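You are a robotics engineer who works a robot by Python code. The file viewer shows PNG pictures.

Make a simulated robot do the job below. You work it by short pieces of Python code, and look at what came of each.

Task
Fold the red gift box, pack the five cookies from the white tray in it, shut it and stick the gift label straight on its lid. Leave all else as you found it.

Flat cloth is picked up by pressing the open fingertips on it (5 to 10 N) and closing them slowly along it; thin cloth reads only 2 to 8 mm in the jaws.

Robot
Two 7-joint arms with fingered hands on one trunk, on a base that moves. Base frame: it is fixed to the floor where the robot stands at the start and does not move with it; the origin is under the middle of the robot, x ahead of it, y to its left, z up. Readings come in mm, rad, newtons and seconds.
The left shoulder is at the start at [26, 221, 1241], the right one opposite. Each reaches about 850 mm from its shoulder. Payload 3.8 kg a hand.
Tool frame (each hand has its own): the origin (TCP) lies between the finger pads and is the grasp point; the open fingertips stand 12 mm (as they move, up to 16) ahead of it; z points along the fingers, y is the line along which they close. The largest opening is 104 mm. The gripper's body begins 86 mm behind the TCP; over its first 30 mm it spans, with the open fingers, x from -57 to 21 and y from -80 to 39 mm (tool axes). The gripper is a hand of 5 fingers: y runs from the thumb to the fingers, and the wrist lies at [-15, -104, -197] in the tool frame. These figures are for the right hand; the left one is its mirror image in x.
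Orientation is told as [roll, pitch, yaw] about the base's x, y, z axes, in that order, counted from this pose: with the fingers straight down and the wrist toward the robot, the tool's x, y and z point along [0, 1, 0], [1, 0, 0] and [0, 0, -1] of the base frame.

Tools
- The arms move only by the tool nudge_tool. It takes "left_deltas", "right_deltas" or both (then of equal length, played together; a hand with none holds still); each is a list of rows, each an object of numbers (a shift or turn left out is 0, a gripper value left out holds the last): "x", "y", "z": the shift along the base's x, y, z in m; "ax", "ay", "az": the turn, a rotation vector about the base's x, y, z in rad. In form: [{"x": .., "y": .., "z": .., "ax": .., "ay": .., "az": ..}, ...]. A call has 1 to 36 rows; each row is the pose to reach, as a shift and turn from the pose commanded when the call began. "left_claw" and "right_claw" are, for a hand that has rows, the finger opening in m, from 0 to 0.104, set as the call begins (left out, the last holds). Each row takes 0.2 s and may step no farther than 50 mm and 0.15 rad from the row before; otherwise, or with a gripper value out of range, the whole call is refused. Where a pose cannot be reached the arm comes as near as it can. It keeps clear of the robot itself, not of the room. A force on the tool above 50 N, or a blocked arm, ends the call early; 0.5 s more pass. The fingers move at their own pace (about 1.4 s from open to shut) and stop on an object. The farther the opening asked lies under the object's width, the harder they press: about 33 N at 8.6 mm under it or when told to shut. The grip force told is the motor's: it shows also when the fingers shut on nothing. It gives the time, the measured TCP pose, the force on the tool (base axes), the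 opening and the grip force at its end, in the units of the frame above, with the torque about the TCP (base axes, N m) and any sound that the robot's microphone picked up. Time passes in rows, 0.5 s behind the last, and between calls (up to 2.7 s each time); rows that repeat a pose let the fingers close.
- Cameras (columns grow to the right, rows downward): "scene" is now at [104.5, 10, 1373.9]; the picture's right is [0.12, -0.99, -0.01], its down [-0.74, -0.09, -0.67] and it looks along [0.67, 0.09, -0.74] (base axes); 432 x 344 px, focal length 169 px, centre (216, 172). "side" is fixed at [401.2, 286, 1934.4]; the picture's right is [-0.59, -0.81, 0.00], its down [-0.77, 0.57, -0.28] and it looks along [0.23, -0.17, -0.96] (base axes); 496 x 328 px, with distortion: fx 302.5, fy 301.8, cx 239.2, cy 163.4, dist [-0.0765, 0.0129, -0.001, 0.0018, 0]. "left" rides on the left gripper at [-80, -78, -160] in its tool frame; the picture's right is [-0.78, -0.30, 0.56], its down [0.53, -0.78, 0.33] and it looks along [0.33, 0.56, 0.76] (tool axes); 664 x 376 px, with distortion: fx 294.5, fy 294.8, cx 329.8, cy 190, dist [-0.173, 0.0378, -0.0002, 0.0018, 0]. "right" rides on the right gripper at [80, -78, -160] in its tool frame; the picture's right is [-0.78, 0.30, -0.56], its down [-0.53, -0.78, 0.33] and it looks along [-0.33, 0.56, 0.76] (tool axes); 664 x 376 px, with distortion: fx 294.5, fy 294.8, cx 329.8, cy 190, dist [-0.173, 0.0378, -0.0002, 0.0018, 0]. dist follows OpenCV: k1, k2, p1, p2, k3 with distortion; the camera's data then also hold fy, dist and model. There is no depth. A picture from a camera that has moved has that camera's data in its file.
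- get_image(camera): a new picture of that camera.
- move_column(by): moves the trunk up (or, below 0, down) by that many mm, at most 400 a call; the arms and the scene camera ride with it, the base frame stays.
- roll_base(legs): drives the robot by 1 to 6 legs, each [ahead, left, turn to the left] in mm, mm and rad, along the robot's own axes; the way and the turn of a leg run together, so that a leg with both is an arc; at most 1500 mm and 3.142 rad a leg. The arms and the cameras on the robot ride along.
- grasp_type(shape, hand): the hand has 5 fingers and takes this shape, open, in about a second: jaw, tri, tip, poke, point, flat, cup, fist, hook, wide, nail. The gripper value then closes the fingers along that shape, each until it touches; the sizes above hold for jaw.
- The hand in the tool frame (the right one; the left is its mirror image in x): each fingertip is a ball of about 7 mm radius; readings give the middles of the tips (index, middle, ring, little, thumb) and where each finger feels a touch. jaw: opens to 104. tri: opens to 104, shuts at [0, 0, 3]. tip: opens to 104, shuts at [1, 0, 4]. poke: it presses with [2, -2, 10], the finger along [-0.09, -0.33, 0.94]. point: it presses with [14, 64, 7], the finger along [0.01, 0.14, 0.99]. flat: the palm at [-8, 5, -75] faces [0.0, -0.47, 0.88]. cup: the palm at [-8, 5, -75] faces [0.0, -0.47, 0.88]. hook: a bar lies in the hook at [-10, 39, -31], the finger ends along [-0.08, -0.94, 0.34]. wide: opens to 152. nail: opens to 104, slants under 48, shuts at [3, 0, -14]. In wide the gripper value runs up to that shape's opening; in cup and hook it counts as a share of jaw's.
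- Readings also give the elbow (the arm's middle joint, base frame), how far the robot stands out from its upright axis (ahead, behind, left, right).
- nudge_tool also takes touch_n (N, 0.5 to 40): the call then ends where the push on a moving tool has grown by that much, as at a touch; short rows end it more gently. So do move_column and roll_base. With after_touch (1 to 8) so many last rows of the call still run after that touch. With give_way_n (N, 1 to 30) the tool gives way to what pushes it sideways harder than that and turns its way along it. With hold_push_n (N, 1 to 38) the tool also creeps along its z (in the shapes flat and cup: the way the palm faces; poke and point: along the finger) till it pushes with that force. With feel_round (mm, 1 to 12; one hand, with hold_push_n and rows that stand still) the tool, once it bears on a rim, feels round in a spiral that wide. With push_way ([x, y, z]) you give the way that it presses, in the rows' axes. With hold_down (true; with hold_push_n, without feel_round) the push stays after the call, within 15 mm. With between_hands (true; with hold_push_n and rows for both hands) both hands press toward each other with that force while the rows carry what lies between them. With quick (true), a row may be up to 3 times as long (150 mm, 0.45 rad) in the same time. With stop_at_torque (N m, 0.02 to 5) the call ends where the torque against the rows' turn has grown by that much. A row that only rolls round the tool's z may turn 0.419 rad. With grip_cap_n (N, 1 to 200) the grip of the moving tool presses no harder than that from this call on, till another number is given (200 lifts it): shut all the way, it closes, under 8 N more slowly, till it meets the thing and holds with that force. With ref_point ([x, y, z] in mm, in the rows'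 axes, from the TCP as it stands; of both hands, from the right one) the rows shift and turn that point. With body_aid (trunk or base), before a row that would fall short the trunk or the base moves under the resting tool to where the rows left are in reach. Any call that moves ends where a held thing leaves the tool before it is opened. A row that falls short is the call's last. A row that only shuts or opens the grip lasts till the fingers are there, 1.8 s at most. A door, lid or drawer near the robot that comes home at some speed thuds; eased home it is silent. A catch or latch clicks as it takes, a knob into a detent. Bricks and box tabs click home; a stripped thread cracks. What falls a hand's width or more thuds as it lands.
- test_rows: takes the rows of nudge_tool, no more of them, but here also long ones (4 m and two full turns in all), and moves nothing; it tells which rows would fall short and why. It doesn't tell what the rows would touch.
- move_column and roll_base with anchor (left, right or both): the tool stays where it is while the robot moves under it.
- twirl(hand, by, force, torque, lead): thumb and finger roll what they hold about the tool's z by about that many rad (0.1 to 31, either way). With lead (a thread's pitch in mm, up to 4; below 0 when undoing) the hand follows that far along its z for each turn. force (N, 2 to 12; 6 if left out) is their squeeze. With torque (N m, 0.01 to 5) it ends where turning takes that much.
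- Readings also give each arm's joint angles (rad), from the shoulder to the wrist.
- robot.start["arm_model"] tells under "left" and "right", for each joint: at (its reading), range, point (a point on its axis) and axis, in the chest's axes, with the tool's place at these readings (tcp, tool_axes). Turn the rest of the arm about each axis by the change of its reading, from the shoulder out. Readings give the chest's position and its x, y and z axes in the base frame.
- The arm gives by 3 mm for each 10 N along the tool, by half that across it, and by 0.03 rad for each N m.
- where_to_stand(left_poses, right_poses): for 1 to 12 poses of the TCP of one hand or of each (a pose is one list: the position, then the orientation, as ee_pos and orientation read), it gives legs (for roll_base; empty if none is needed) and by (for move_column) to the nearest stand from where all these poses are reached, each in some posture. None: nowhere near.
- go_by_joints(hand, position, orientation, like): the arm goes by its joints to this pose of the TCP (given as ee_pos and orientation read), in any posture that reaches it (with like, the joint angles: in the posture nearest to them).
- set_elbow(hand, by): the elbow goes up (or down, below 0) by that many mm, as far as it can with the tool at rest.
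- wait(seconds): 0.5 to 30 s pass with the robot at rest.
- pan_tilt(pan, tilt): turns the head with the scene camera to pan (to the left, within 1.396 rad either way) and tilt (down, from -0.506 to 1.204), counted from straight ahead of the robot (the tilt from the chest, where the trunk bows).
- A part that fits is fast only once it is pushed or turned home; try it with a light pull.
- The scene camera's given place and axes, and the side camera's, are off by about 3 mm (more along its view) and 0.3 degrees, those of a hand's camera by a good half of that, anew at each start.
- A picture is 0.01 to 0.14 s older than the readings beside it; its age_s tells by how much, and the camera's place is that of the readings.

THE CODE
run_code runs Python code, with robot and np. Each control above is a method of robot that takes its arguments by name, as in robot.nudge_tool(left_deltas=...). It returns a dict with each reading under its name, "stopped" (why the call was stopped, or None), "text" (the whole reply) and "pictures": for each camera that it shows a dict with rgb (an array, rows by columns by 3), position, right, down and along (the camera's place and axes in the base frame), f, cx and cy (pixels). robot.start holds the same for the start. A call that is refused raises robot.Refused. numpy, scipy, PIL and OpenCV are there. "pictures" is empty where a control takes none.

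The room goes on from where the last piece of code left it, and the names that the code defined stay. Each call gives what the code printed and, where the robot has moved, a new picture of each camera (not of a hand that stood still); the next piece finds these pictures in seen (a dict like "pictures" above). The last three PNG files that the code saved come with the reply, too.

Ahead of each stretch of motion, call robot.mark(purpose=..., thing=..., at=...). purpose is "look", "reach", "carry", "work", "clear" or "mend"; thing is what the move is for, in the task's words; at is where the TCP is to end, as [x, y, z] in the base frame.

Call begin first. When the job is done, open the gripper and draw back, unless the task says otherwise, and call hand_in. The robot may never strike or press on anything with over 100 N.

Request:
begin()

```text
The code runs in /workdir/runs/start0.
clock: 0.0
left_ee_pos: [463.5, 213.6, 1031.4]
left_orientation: [0.0, 0.0, 0.0]
left_ft_force: [-0.3, -0.9, 0.1]
left_moment: [0.0, 0.0, -0.04]
left_grip_width: 103.8
left_grasp_force: 0.0
left_shape: jaw
left_fingertips: [[-5.2, 57.9, 2.5], [11.0, 59.2, 4.3], [28.2, 60.0, 0.3], [42.6, 56.7, -19.2], [0.3, -58.2, 1.6]]
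left_joint angles: [0.419, 0.436, -0.154, 2.21, 0.379, -1.822, 0.386]
left_elbow: [150.6, 339.8, 1002.8]
right_ee_pos: [446.0, -184.9, 1077.7]
right_orientation: [0.001, -0.001, 0.002]
right_ft_force: [0.2, 0.3, 0.1]
right_moment: [0.0, 0.02, 0.0]
right_grip_width: 103.9
right_grasp_force: 0.0
right_shape: jaw
right_fingertips: [[5.8, 57.6, 3.4], [-10.8, 59.7, 4.4], [-28.3, 59.8, -0.9], [-43.3, 57.2, -19.5], [0.1, -58.6, 2.3]]
right_joint angles: [0.548, 0.365, -0.206, 2.269, 0.354, -2.009, 0.428]
right_elbow: [177.2, -320.9, 1013.0]
trunk travel left (down, up): [-314.0, 142.0]
robot x, y, heading: [-4.2, -2.6, -0.002]
stands out: [539.0, 322.0, 410.0, 385.0]
chest position: [-13.1, 0.3, 1243.1]
chest axes: [[0.9985, 0.0, -0.0551], [0.0, 1.0, 0.0], [0.0551, 0.0, 0.9985]]
head pan, tilt: [0.122, 0.78]
at 0 s; pictures: scene, right, left, side
```

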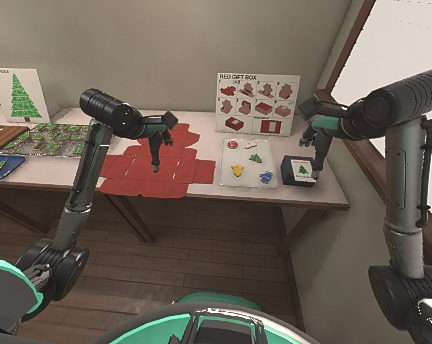

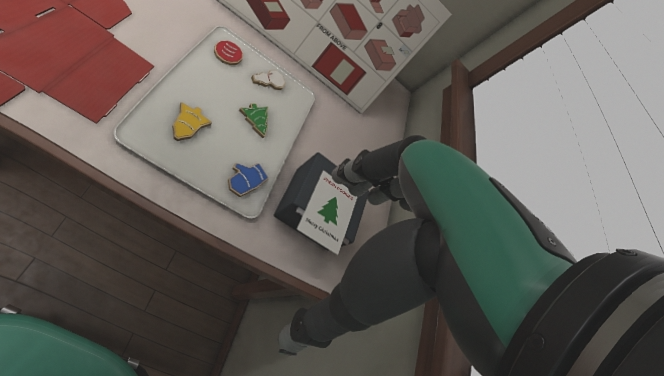

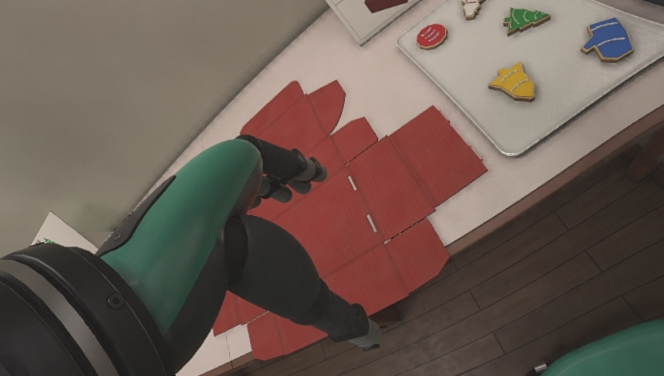

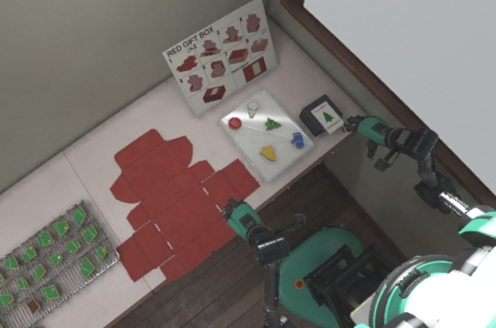

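```python
import numpy as np, cv2
from PIL import Image
print(robot.start.keys())
P=robot.start['pictures']
for k,v in P.items():
    print(k,{a:(b if a!='rgb' else b.shape) for a,b in v.items()})
def up(img,box=None,s=3,name='a.png'):
    if box: img=img[box[1]:box[3],box[0]:box[2]]
    im=cv2.resize(img,None,fx=s,fy=s,interpolation=cv2.INTER_CUBIC)
    Image.fromarray(im).save(name)
up(P['scene']['rgb'],(200,60,320,150),8,'a.png')
up(P['side']['rgb'],(150,0,290,125),7,'b.png')
up(P['side']['rgb'],(90,100,290,300),5,'c.png')
print(robot.start['arm_model'])
```

```text
dict_keys(['stopped', 'text', 'clock', 'left_ee_pos', 'left_orientation', 'left_ft_force', 'left_moment', 'left_grip_width', 'left_grasp_force', 'left_shape', 'left_fingertips', 'left_joint angles', 'left_elbow', 'right_ee_pos', 'right_orientation', 'right_ft_force', 'right_moment', 'right_grip_width', 'right_grasp_force', 'right_shape', 'right_fingertips', 'right_joint angles', 'right_elbow', 'trunk travel left (down, up)', 'robot x, y, heading', 'stands out', 'chest position', 'chest axes', 'head pan, tilt', 'pictures', 'arm_model'])
scene {'position': array([ 104.5,   10. , 1373.9]), 'right': array([ 0.122 , -0.9925, -0.0067]), 'down': array([-0.7359, -0.0859, -0.6716]), 'along': array([ 0.666 ,  0.0869, -0.7409]), 'f': 168.8, 'cx': 216.0, 'cy': 172.0, 'age_s': 0.1, 'rgb': (344, 432, 3)}
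right {'position': array([ 368.3, -107.6, 1237.8]), 'right': array([ 0.2965, -0.7751,  0.5579]), 'down': array([-0.7774, -0.5352, -0.3304]), 'along': array([ 0.5548, -0.3358, -0.7613]), 'f': 294.5, 'cx': 329.8, 'cy': 190.0, 'fy': 294.8, 'dist': array([-0.173 ,  0.0378, -0.0002,  0.0018,  0.    ]), 'model': 'radial', 'age_s': 0.082, 'rgb': (376, 664, 3)}
left {'position': array([ 385.5,  134.6, 1190.4]), 'right': array([-0.2981, -0.7755, -0.5566]), 'down': array([-0.7765,  0.5362, -0.3311]), 'along': array([ 0.5552,  0.3336, -0.762 ]), 'f': 294.5, 'cx': 329.8, 'cy': 190.0, 'fy': 294.8, 'dist': array([-0.173 ,  0.0378, -0.0002,  0.0018,  0.    ]), 'model': 'radial', 'age_s': 0.093, 'rgb': (376, 664, 3)}
side {'position': array([ 401.2,  286. , 1934.4]), 'right': array([-0.591 , -0.8067,  0.    ]), 'down': array([-0.7742,  0.5672, -0.2809]), 'along': array([ 0.2266, -0.166 , -0.9597]), 'f': 302.5, 'cx': 239.2, 'cy': 163.4, 'fy': 301.8, 'dist': array([-0.0765,  0.0129, -0.001 ,  0.0018,  0.    ]), 'model': 'radial', 'age_s': 0.085, 'rgb': (328, 496, 3)}
{'left': {'at': [0.4194, 0.43668, -0.15394, 2.20959, 0.37943, -1.8223, 0.38502], 'range': [[-1.15192, 2.96706], [-0.40143, 2.56563], [-2.56563, 2.56563], [0.03491, 2.51327], [-2.86234, 2.86234], [-2.00713, 2.00713], [-3.00197, 3.00197]], 'point': [[39.8, 152.1, 0.3], [39.8, 221.1, 0.3], [72.1, 258.1, -72.3], [175.0, 340.5, -231.3], [255.3, 309.9, -164.1], [372.6, 228.8, 7.4], [408.0, 228.8, -34.7]], 'axis': [[0.0, -1.0, 0.0], [0.9133, 0.0, 0.4074], [-0.3692, -0.4229, 0.8276], [0.0301, -0.8954, -0.4442], [-0.5256, 0.3638, -0.769], [-0.287, -0.9268, -0.2423], [-0.6449, -0.0001, 0.7643]], 'slides': [False, False, False, False, False, False, False], 'tcp': [487.7, 213.8, -183.8], 'tool_axes': [[-0.0001, 1.0, 0.0], [0.9985, 0.0001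, 0.0551], [0.0551, 0.0, -0.9985]]}, 'right': {'at': [0.54751, 0.3653, -0.20508, 2.26875, 0.35465, -2.00835, 0.42726], 'range': [[-1.15192, 2.96706], [-0.40143, 2.56563], [-2.56563, 2.56563], [0.03491, 2.51327], [-2.86234, 2.86234], [-2.00713, 2.00713], [-3.00197, 3.00197]], 'point': [[39.8, -152.1, 0.2], [39.8, -221.1, 0.2], [82.4, -252.4, -69.6], [207.6, -319.8, -219.4], [272.7, -284.9, -139.1], [352.3, -201.2, 51.6], [387.8, -201.2, 9.6]], 'axis': [[0.0, -1.0, 0.0], [-0.8537, 0.0, -0.5207], [0.4864, -0.3572, -0.7974], [-0.0082, -0.9145, 0.4046], [0.3568, 0.3753, 0.8555], [0.3166, -0.9101, 0.2672], [0.6449, 0.0, -0.7643]], 'slides': [False, False, False, False, False, False, False], 'tcp': [467.4, -186.2, -139.6], 'tool_axes': [[0.0, 1.0, 0.0], [0.9985, 0.0, 0.055], [0.055, 0.0, -0.9985]]}}
at 0 s; pictures: a.png, b.png, c.png
```

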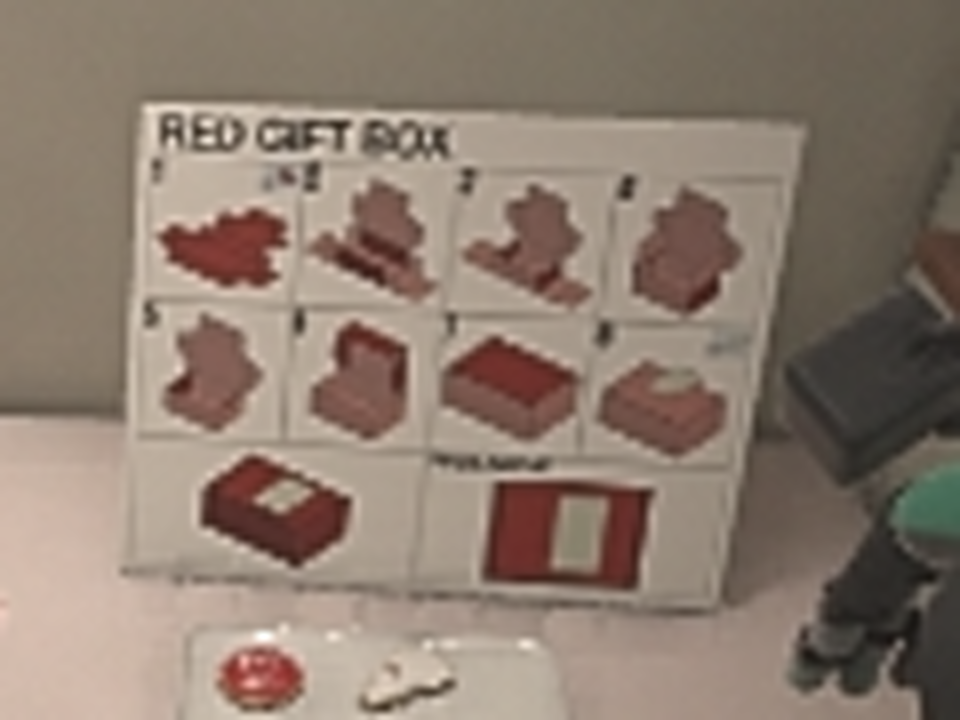

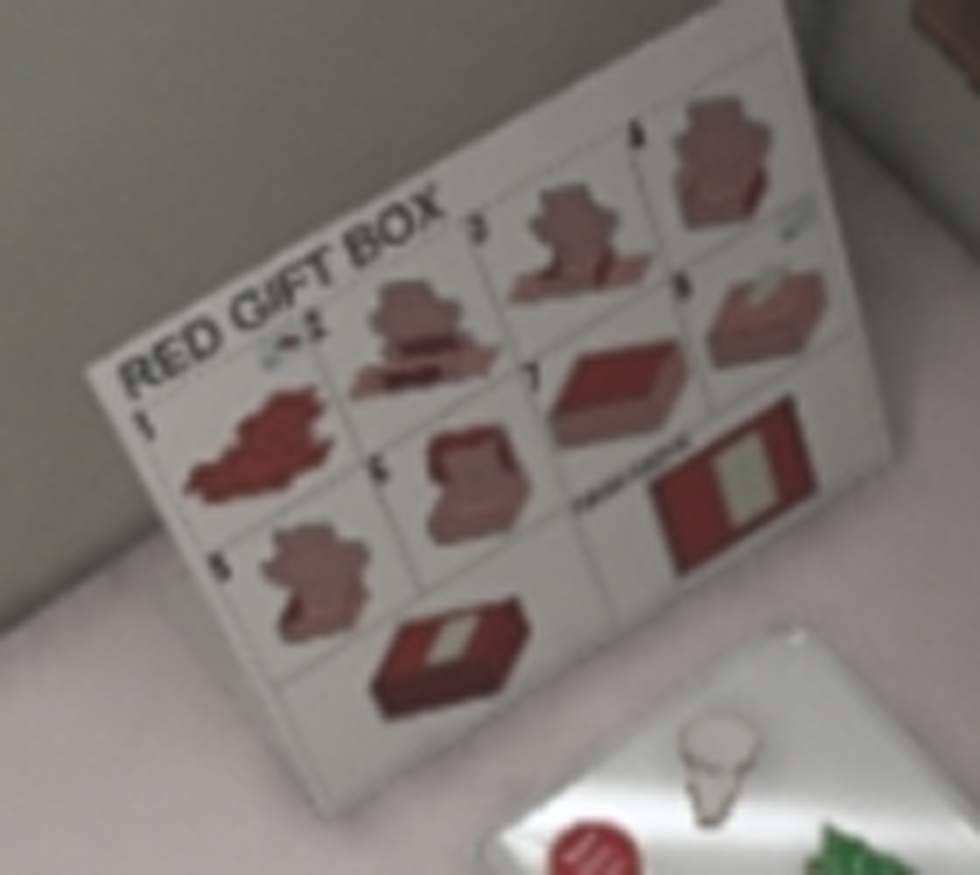

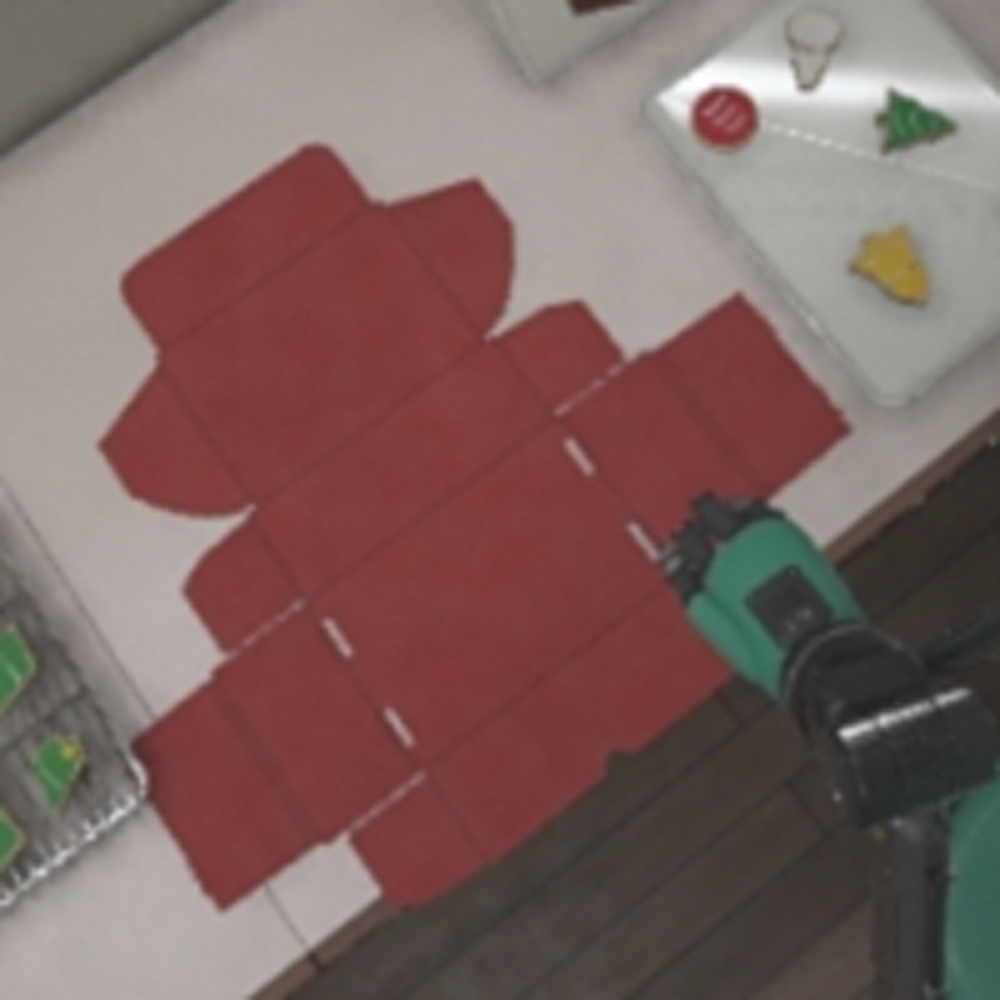

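```python
def K_of(c):
    return np.array([[c['f'],0,c['cx']],[0,c.get('fy',c['f']),c['cy']],[0,0,1.]])
def D_of(c): return np.array(c.get('dist',np.zeros(5)),float)
def R_of(c): return np.array([c['right'],c['down'],c['along']],float)
def proj(c,X):
    X=np.atleast_2d(np.array(X,float))
    Xc=(X-c['position'])@R_of(c).T
    x=Xc[:,0]/Xc[:,2];y=Xc[:,1]/Xc[:,2]
    k1,k2,p1,p2,k3=D_of(c);r2=x*x+y*y
    f=1+k1*r2+k2*r2**2+k3*r2**3
    xd=x*f+2*p1*x*y+p2*(r2+2*x*x);yd=y*f+p1*(r2+2*y*y)+2*p2*x*y
    K=K_of(c)
    uv=np.stack([K[0,0]*xd+K[0,2],K[1,1]*yd+K[1,2]],1)
    uv[Xc[:,2]<=1]=-1e4
    return uv
def ray(c,uv):
    p=cv2.undistortPointsIter(np.array(uv,float).reshape(-1,1,2),K_of(c),D_of(c),None,None,(3,100,1e-9)).reshape(-1,2)
    d=np.c_[p,np.ones(len(p))]@R_of(c)
    return d/np.linalg.norm(d,axis=1,keepdims=True)
def onz(c,uv,z):
    d=ray(c,uv);t=(z-c['position'][2])/d[:,2]
    return c['position']+d*t[:,None]
def tri(obs):
    A=np.zeros((3,3));b=np.zeros(3)
    for c,uv in obs:
        d=ray(c,uv)[0];M=np.eye(3)-np.outer(d,d);A+=M;b+=M@c['position']
    X=np.linalg.solve(A,b)
    return X,[np.round(proj(c,X)[0]-uv,1) for c,uv in obs]
def avg(cam,n=6):
    ims=[robot.get_image(camera=cam) for _ in range(n)]
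    ps=[i['pictures'][cam] for i in ims]
    c=dict(ps[-1]);c['rgb']=np.mean([p['rgb'].astype(float) for p in ps],0).round().astype(np.uint8)
    return c
A0={k:avg(k,8) for k in ['scene','side','left','right']}
up(A0['right']['rgb'],(200,0,470,130),5,'a.png')
up(A0['left']['rgb'],(180,60,520,376),4,'b.png')
up(A0['right']['rgb'],(90,10,400,290),4,'c.png')
```

```text
at 0 s; pictures: a.png, b.png, c.png
```

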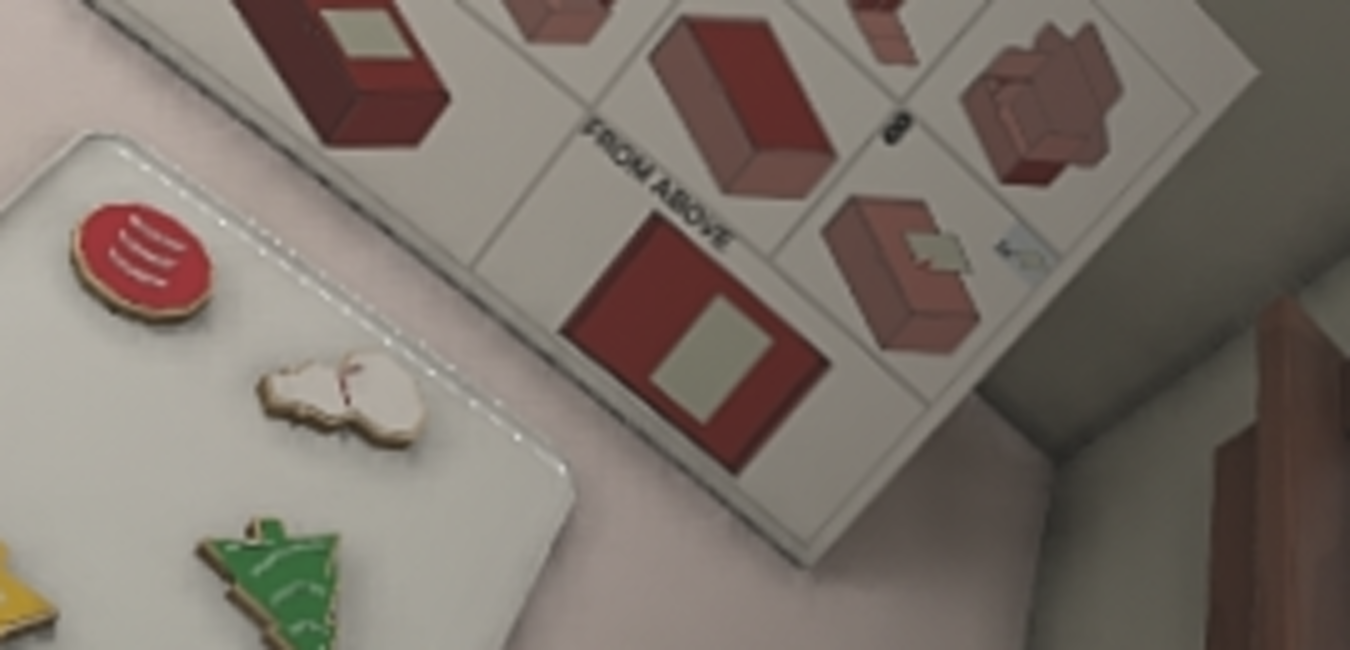

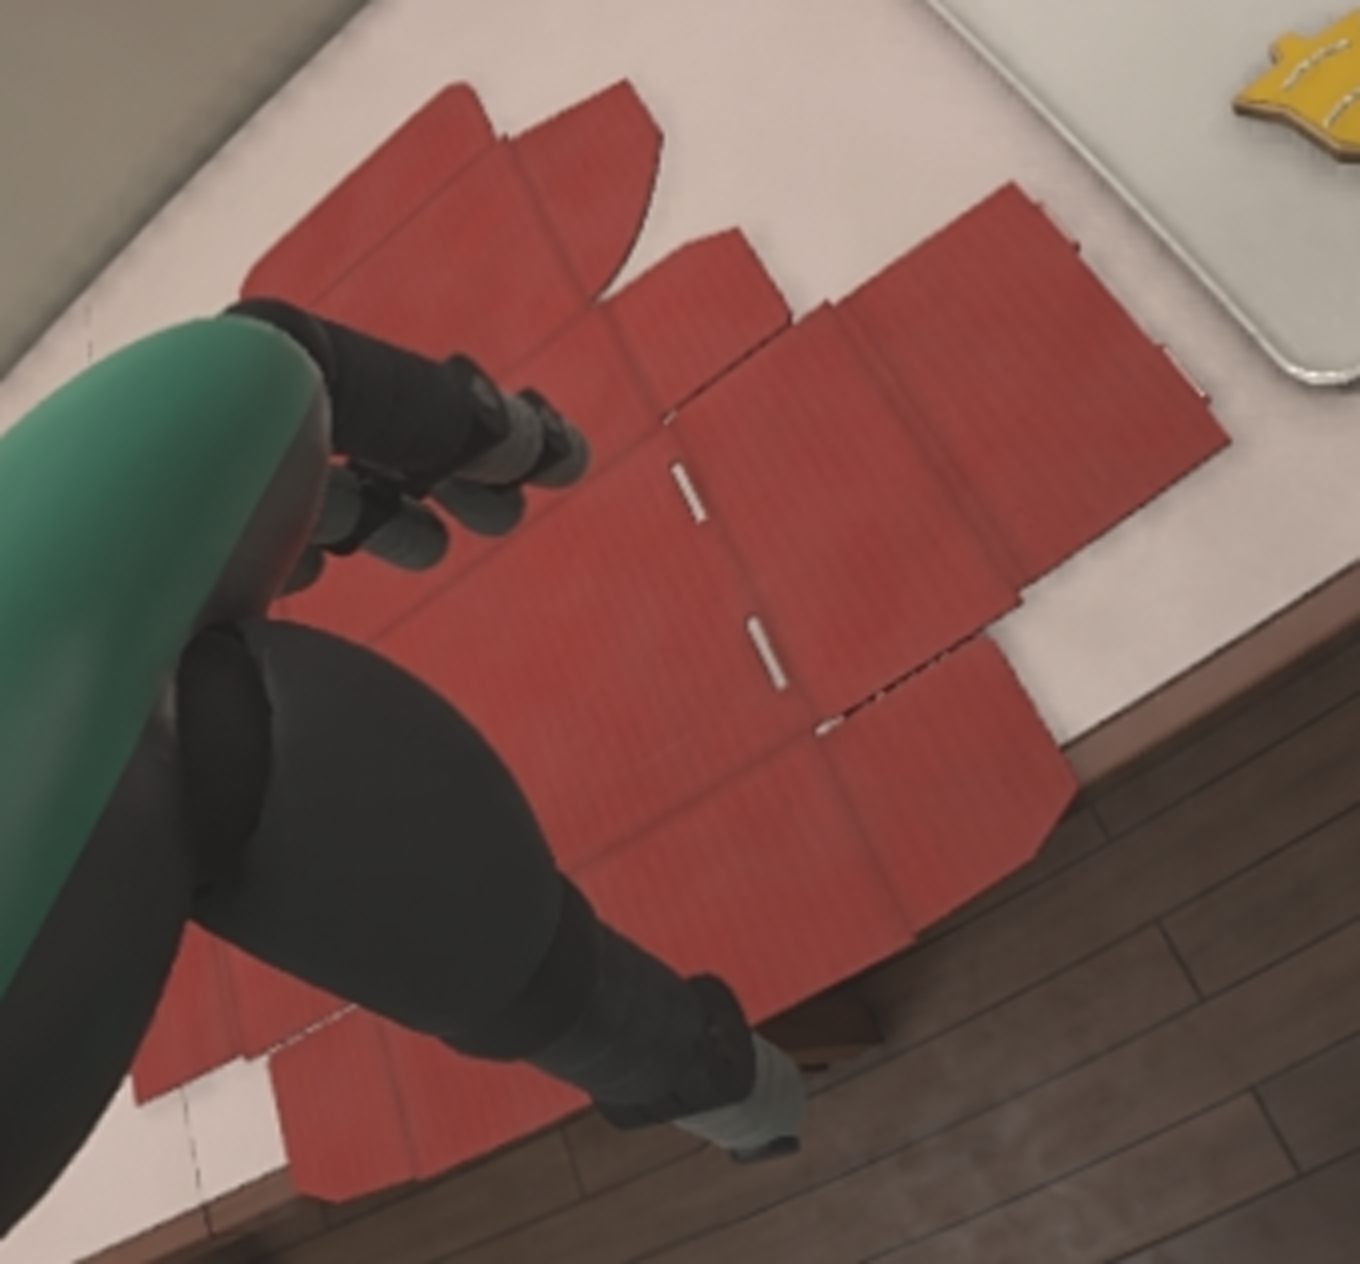

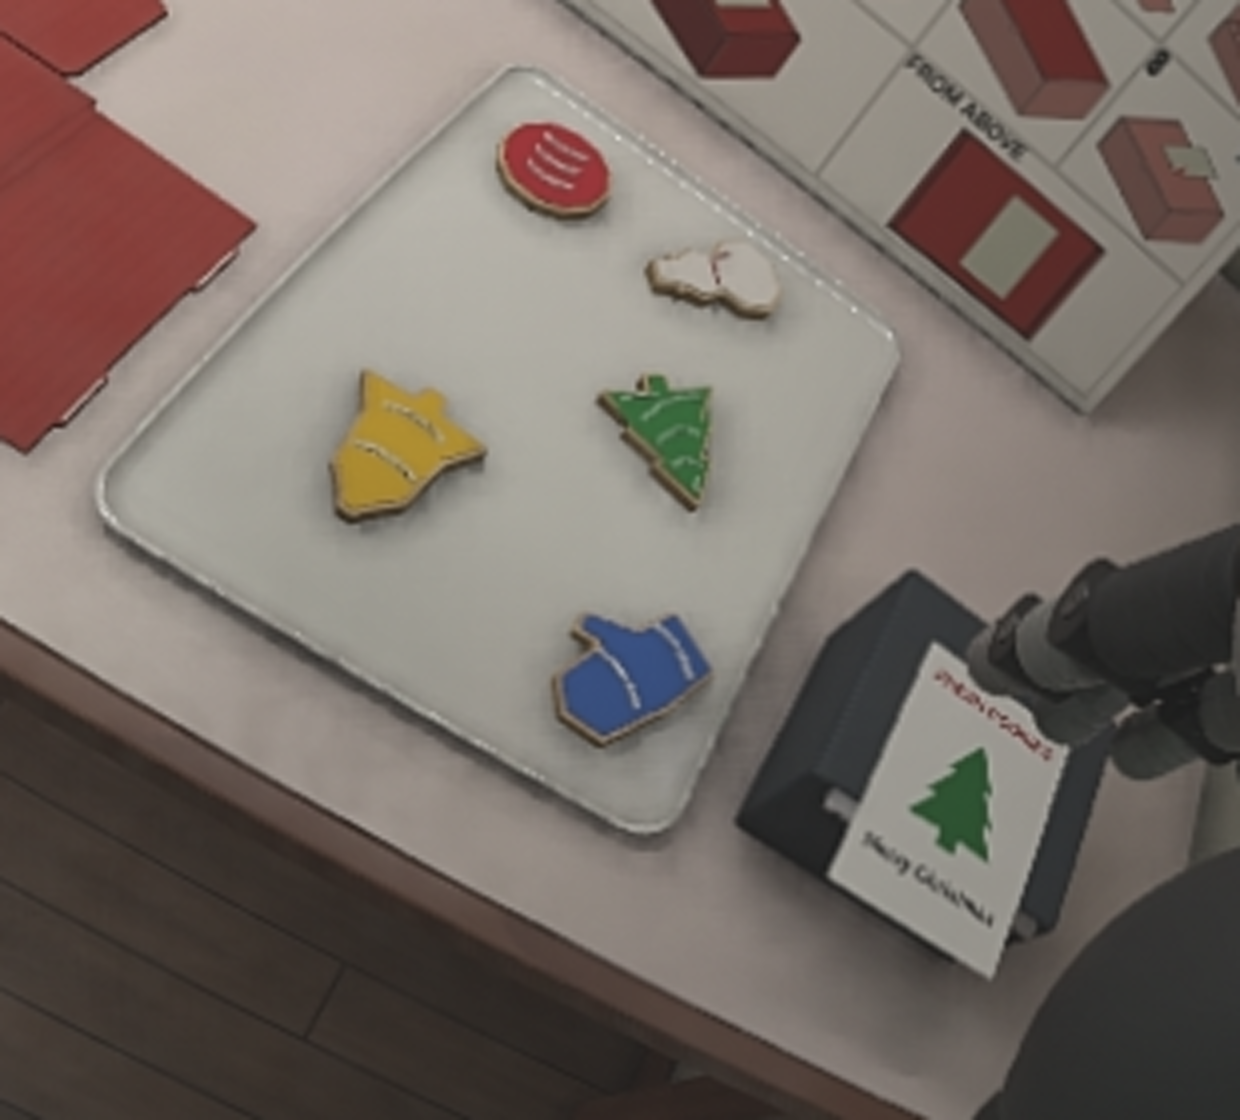

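```python
def U(x0,y0,s,X,Y): return np.array([x0+(X+.5)/s-.5,y0+(Y+.5)/s-.5])
L,Rr,S,C=A0['left'],A0['right'],A0['side'],A0['scene']
for l,r,s in [((1011,183),(255,227),(740,294)),((1230,440),(25,452),(850,428)),((738,229),(165,15),(582,301))]:
    print(tri([(L,U(180,60,4,*l)),(Rr,U(90,10,4,*r))]))
    print(tri([(L,U(180,60,4,*l)),(Rr,U(90,10,4,*r)),(S,U(90,100,5,*s))]))
def ortho(c,z,xr,yr,s=2.0,grid=50,name=None):
    # picture: up = +x, left = +y
    xs=np.arange(xr[1],xr[0],-1/s);ys=np.arange(yr[1],yr[0],-1/s)
    Y,X=np.meshgrid(ys,xs)
    uv=proj(c,np.c_[X.ravel(),Y.ravel(),np.full(X.size,z)]).astype(np.float32)
    im=cv2.remap(c['rgb'],uv[:,0].reshape(X.shape),uv[:,1].reshape(X.shape),cv2.INTER_CUBIC)
    im=np.ascontiguousarray(im)
    if grid:
        for x in range(int(np.ceil(xr[0]/grid))*grid,int(xr[1]),grid):
            r=int(round((xr[1]-x)*s));cv2.line(im,(0,r),(12,r),(0,255,255),1);cv2.putText(im,str(x),(14,r+4),0,0.45,(0,255,255),1)
            for y in range(int(np.ceil(yr[0]/grid))*grid,int(yr[1]),grid):
                cc=int(round((yr[1]-y)*s));cv2.drawMarker(im,(cc,r),(0,255,255),cv2.MARKER_CROSS,7,1)
        for y in range(int(np.ceil(yr[0]/grid))*grid,int(yr[1]),grid):
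            cc=int(round((yr[1]-y)*s));cv2.putText(im,str(y),(cc-12,14),0,0.45,(0,255,255),1)
    if name: Image.fromarray(im).save(name)
    return im
```

```text
(array([693.40023546,  86.64784645, 796.70498131]), [array([0.4, 0.5]), array([ 0.3, -0.5])])
(array([689.19785881,  84.90945471, 802.03441546]), [array([ 1.7, -0.4]), array([-0.1, -0.6]), array([-0.4,  0.2])])
(array([549.83896832,  82.24651734, 799.42276271]), [array([0.4, 0.6]), array([ 0.4, -0.5])])
(array([550.37420542,  80.87535545, 800.85965309]), [array([ 0.9, -0.7]), array([ 1.4, -0.8]), array([-0.2,  0.8])])
(array([761.51168255, 191.12804234, 797.52473181]), [array([0.3, 0.4]), array([ 0.3, -0.5])])
(array([756.87612712, 188.20134771, 802.74261884]), [array([ 1.3, -0.4]), array([ 0. , -0.7]), array([-0.3,  0.3])])
at 0 s; pictures: none, as the robot has not moved
```

```python
ortho(S,800,(430,1030),(-300,700),1.5,name='a.png')
ortho(L,799,(430,1030),(40,660),2,name='b.png')
ortho(Rr,799,(430,930),(-350,300),2,name='c.png')
```

```text
at 0 s; pictures: a.png, b.png, c.png
```

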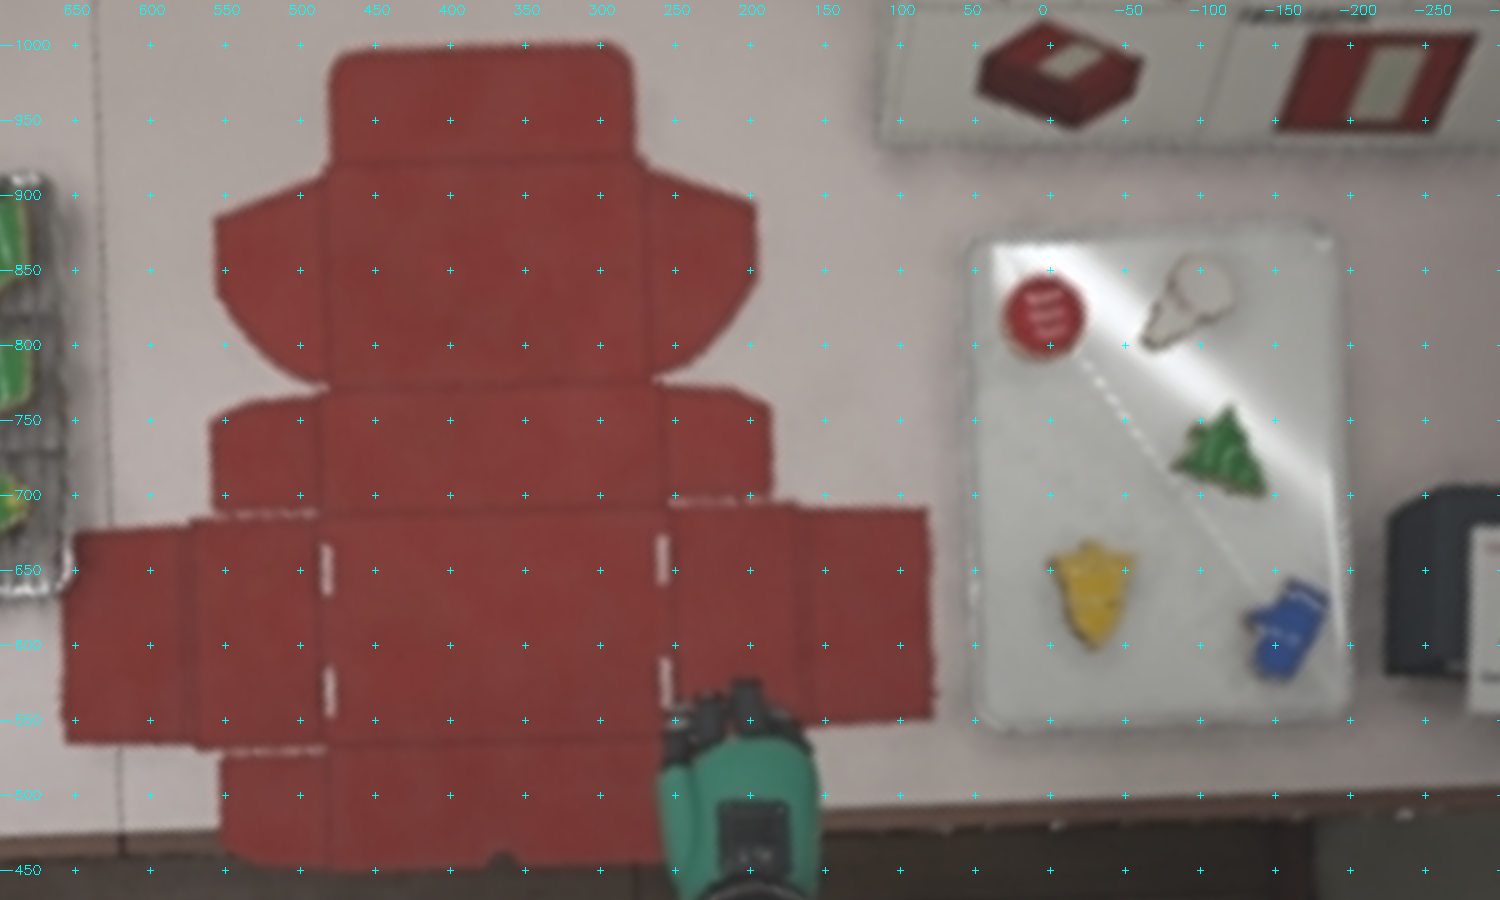

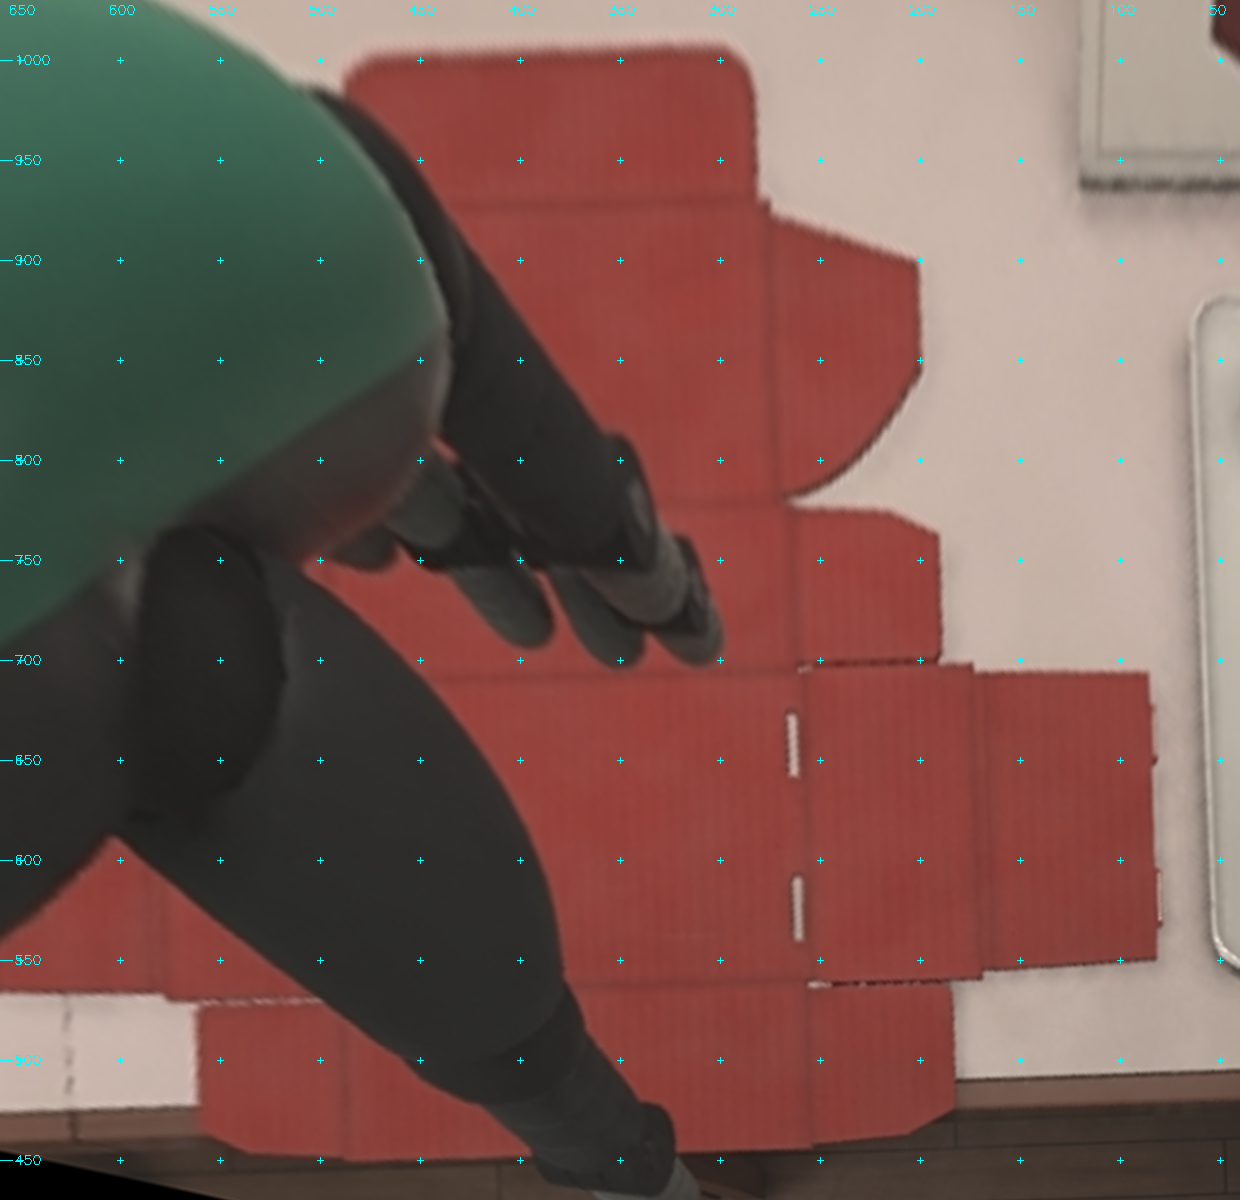

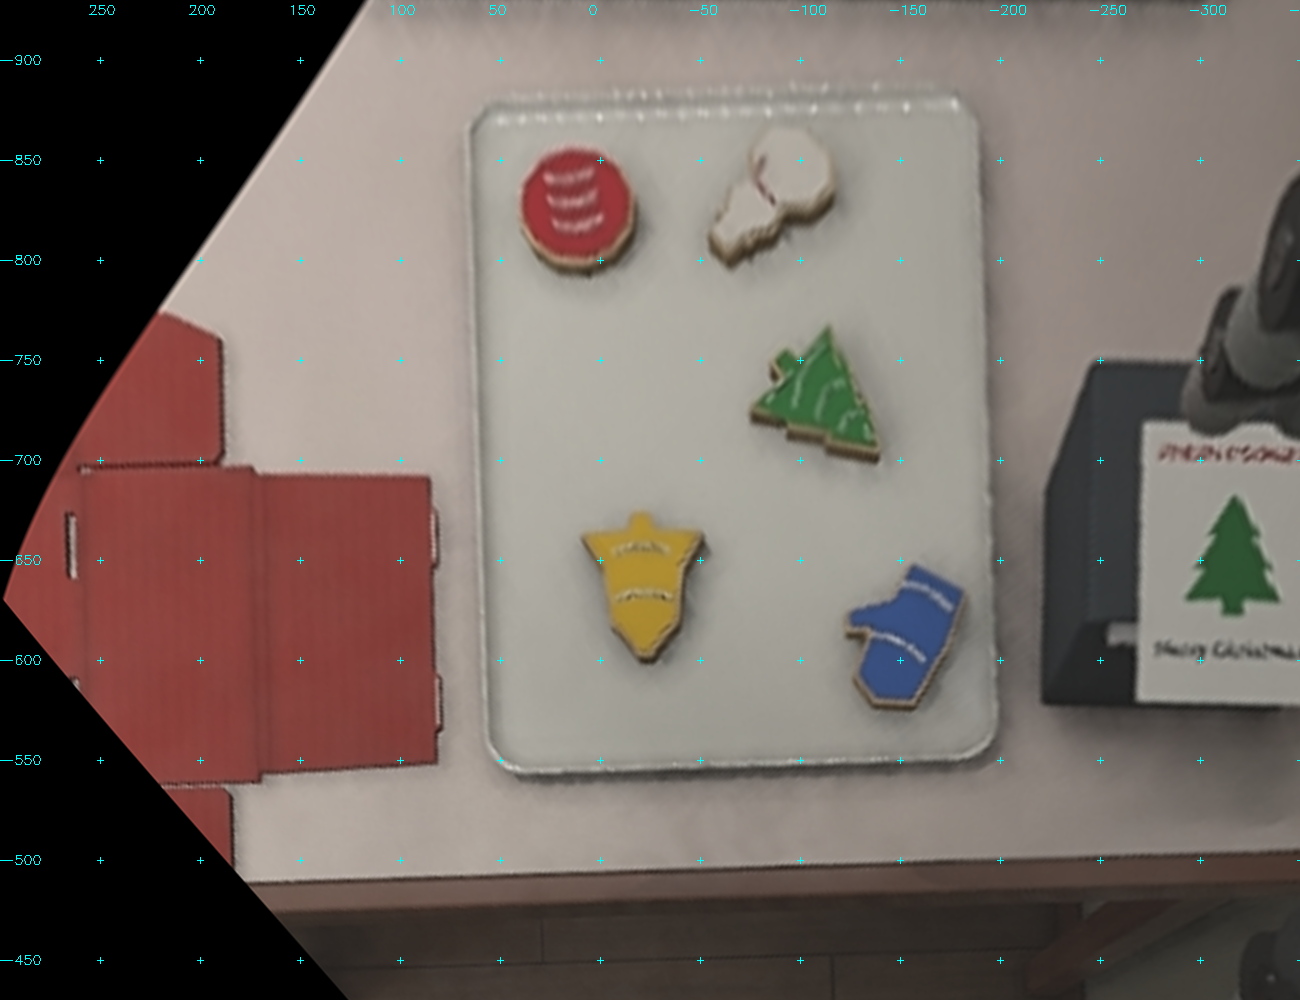

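```python
# card plane from triangulated corners
cb=[tri([(Rr,U(200,0,5,805,568)),(C,U(200,60,8,720,608)),(S,U(150,0,7,897,465))]),
    tri([(Rr,U(200,0,5,1260,72)),(C,U(200,60,8,806,124))]),
    tri([(C,U(200,60,8,141,104)),(S,U(150,0,7,85,370))]),
    tri([(C,U(200,60,8,122,572)),(S,U(150,0,7,330,820))])]
for c in cb: print(c)
def plane_view(c,O,ex,ey,w,h,s,name=None):
    a=np.arange(0,w,1/s);b=np.arange(0,h,1/s);Aa,Bb=np.meshgrid(a,b)
    X=O+Aa.reshape(-1,1)*ex+Bb.reshape(-1,1)*ey
    uv=proj(c,X).astype(np.float32)
    im=cv2.remap(c['rgb'],uv[:,0].reshape(Aa.shape),uv[:,1].reshape(Aa.shape),cv2.INTER_CUBIC)
    if name: Image.fromarray(im).save(name)
    return im
BR,TR,TL,BL=[c[0] for c in cb]
ex=(BR-BL)/np.linalg.norm(BR-BL);ey=(BR-TR);ey-=ex*(ey@ex);ey/=np.linalg.norm(ey)
O=BR-ex*420-ey*330
plane_view(Rr,O,ex,ey,440,350,3,'a.png')
ortho(L,799,(520,800),(60,320),5,grid=20,name='b.png')
up(L['rgb'],(230,120,400,376),5,'c.png')
```

```text
(array([ 920.04216583, -297.75741628,  814.0088132 ]), [array([ 0.5, -1.8]), array([0.5, 0.6]), array([-0.2,  0.3])])
(array([1178.37536181, -330.01497709, 1040.59079287]), [array([-1.6, -0.7]), array([ 0.9, -0.3])])
(array([1075.2936941 ,  121.07273102, 1071.06087431]), [array([ 0.8, -0.4]), array([-0.8,  1.1])])
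(array([925.8350171 , 118.00989079, 813.1613126 ]), [array([ 0.6, -0.2]), array([-0.5,  0.8])])
at 0 s; pictures: a.png, b.png, c.png
```

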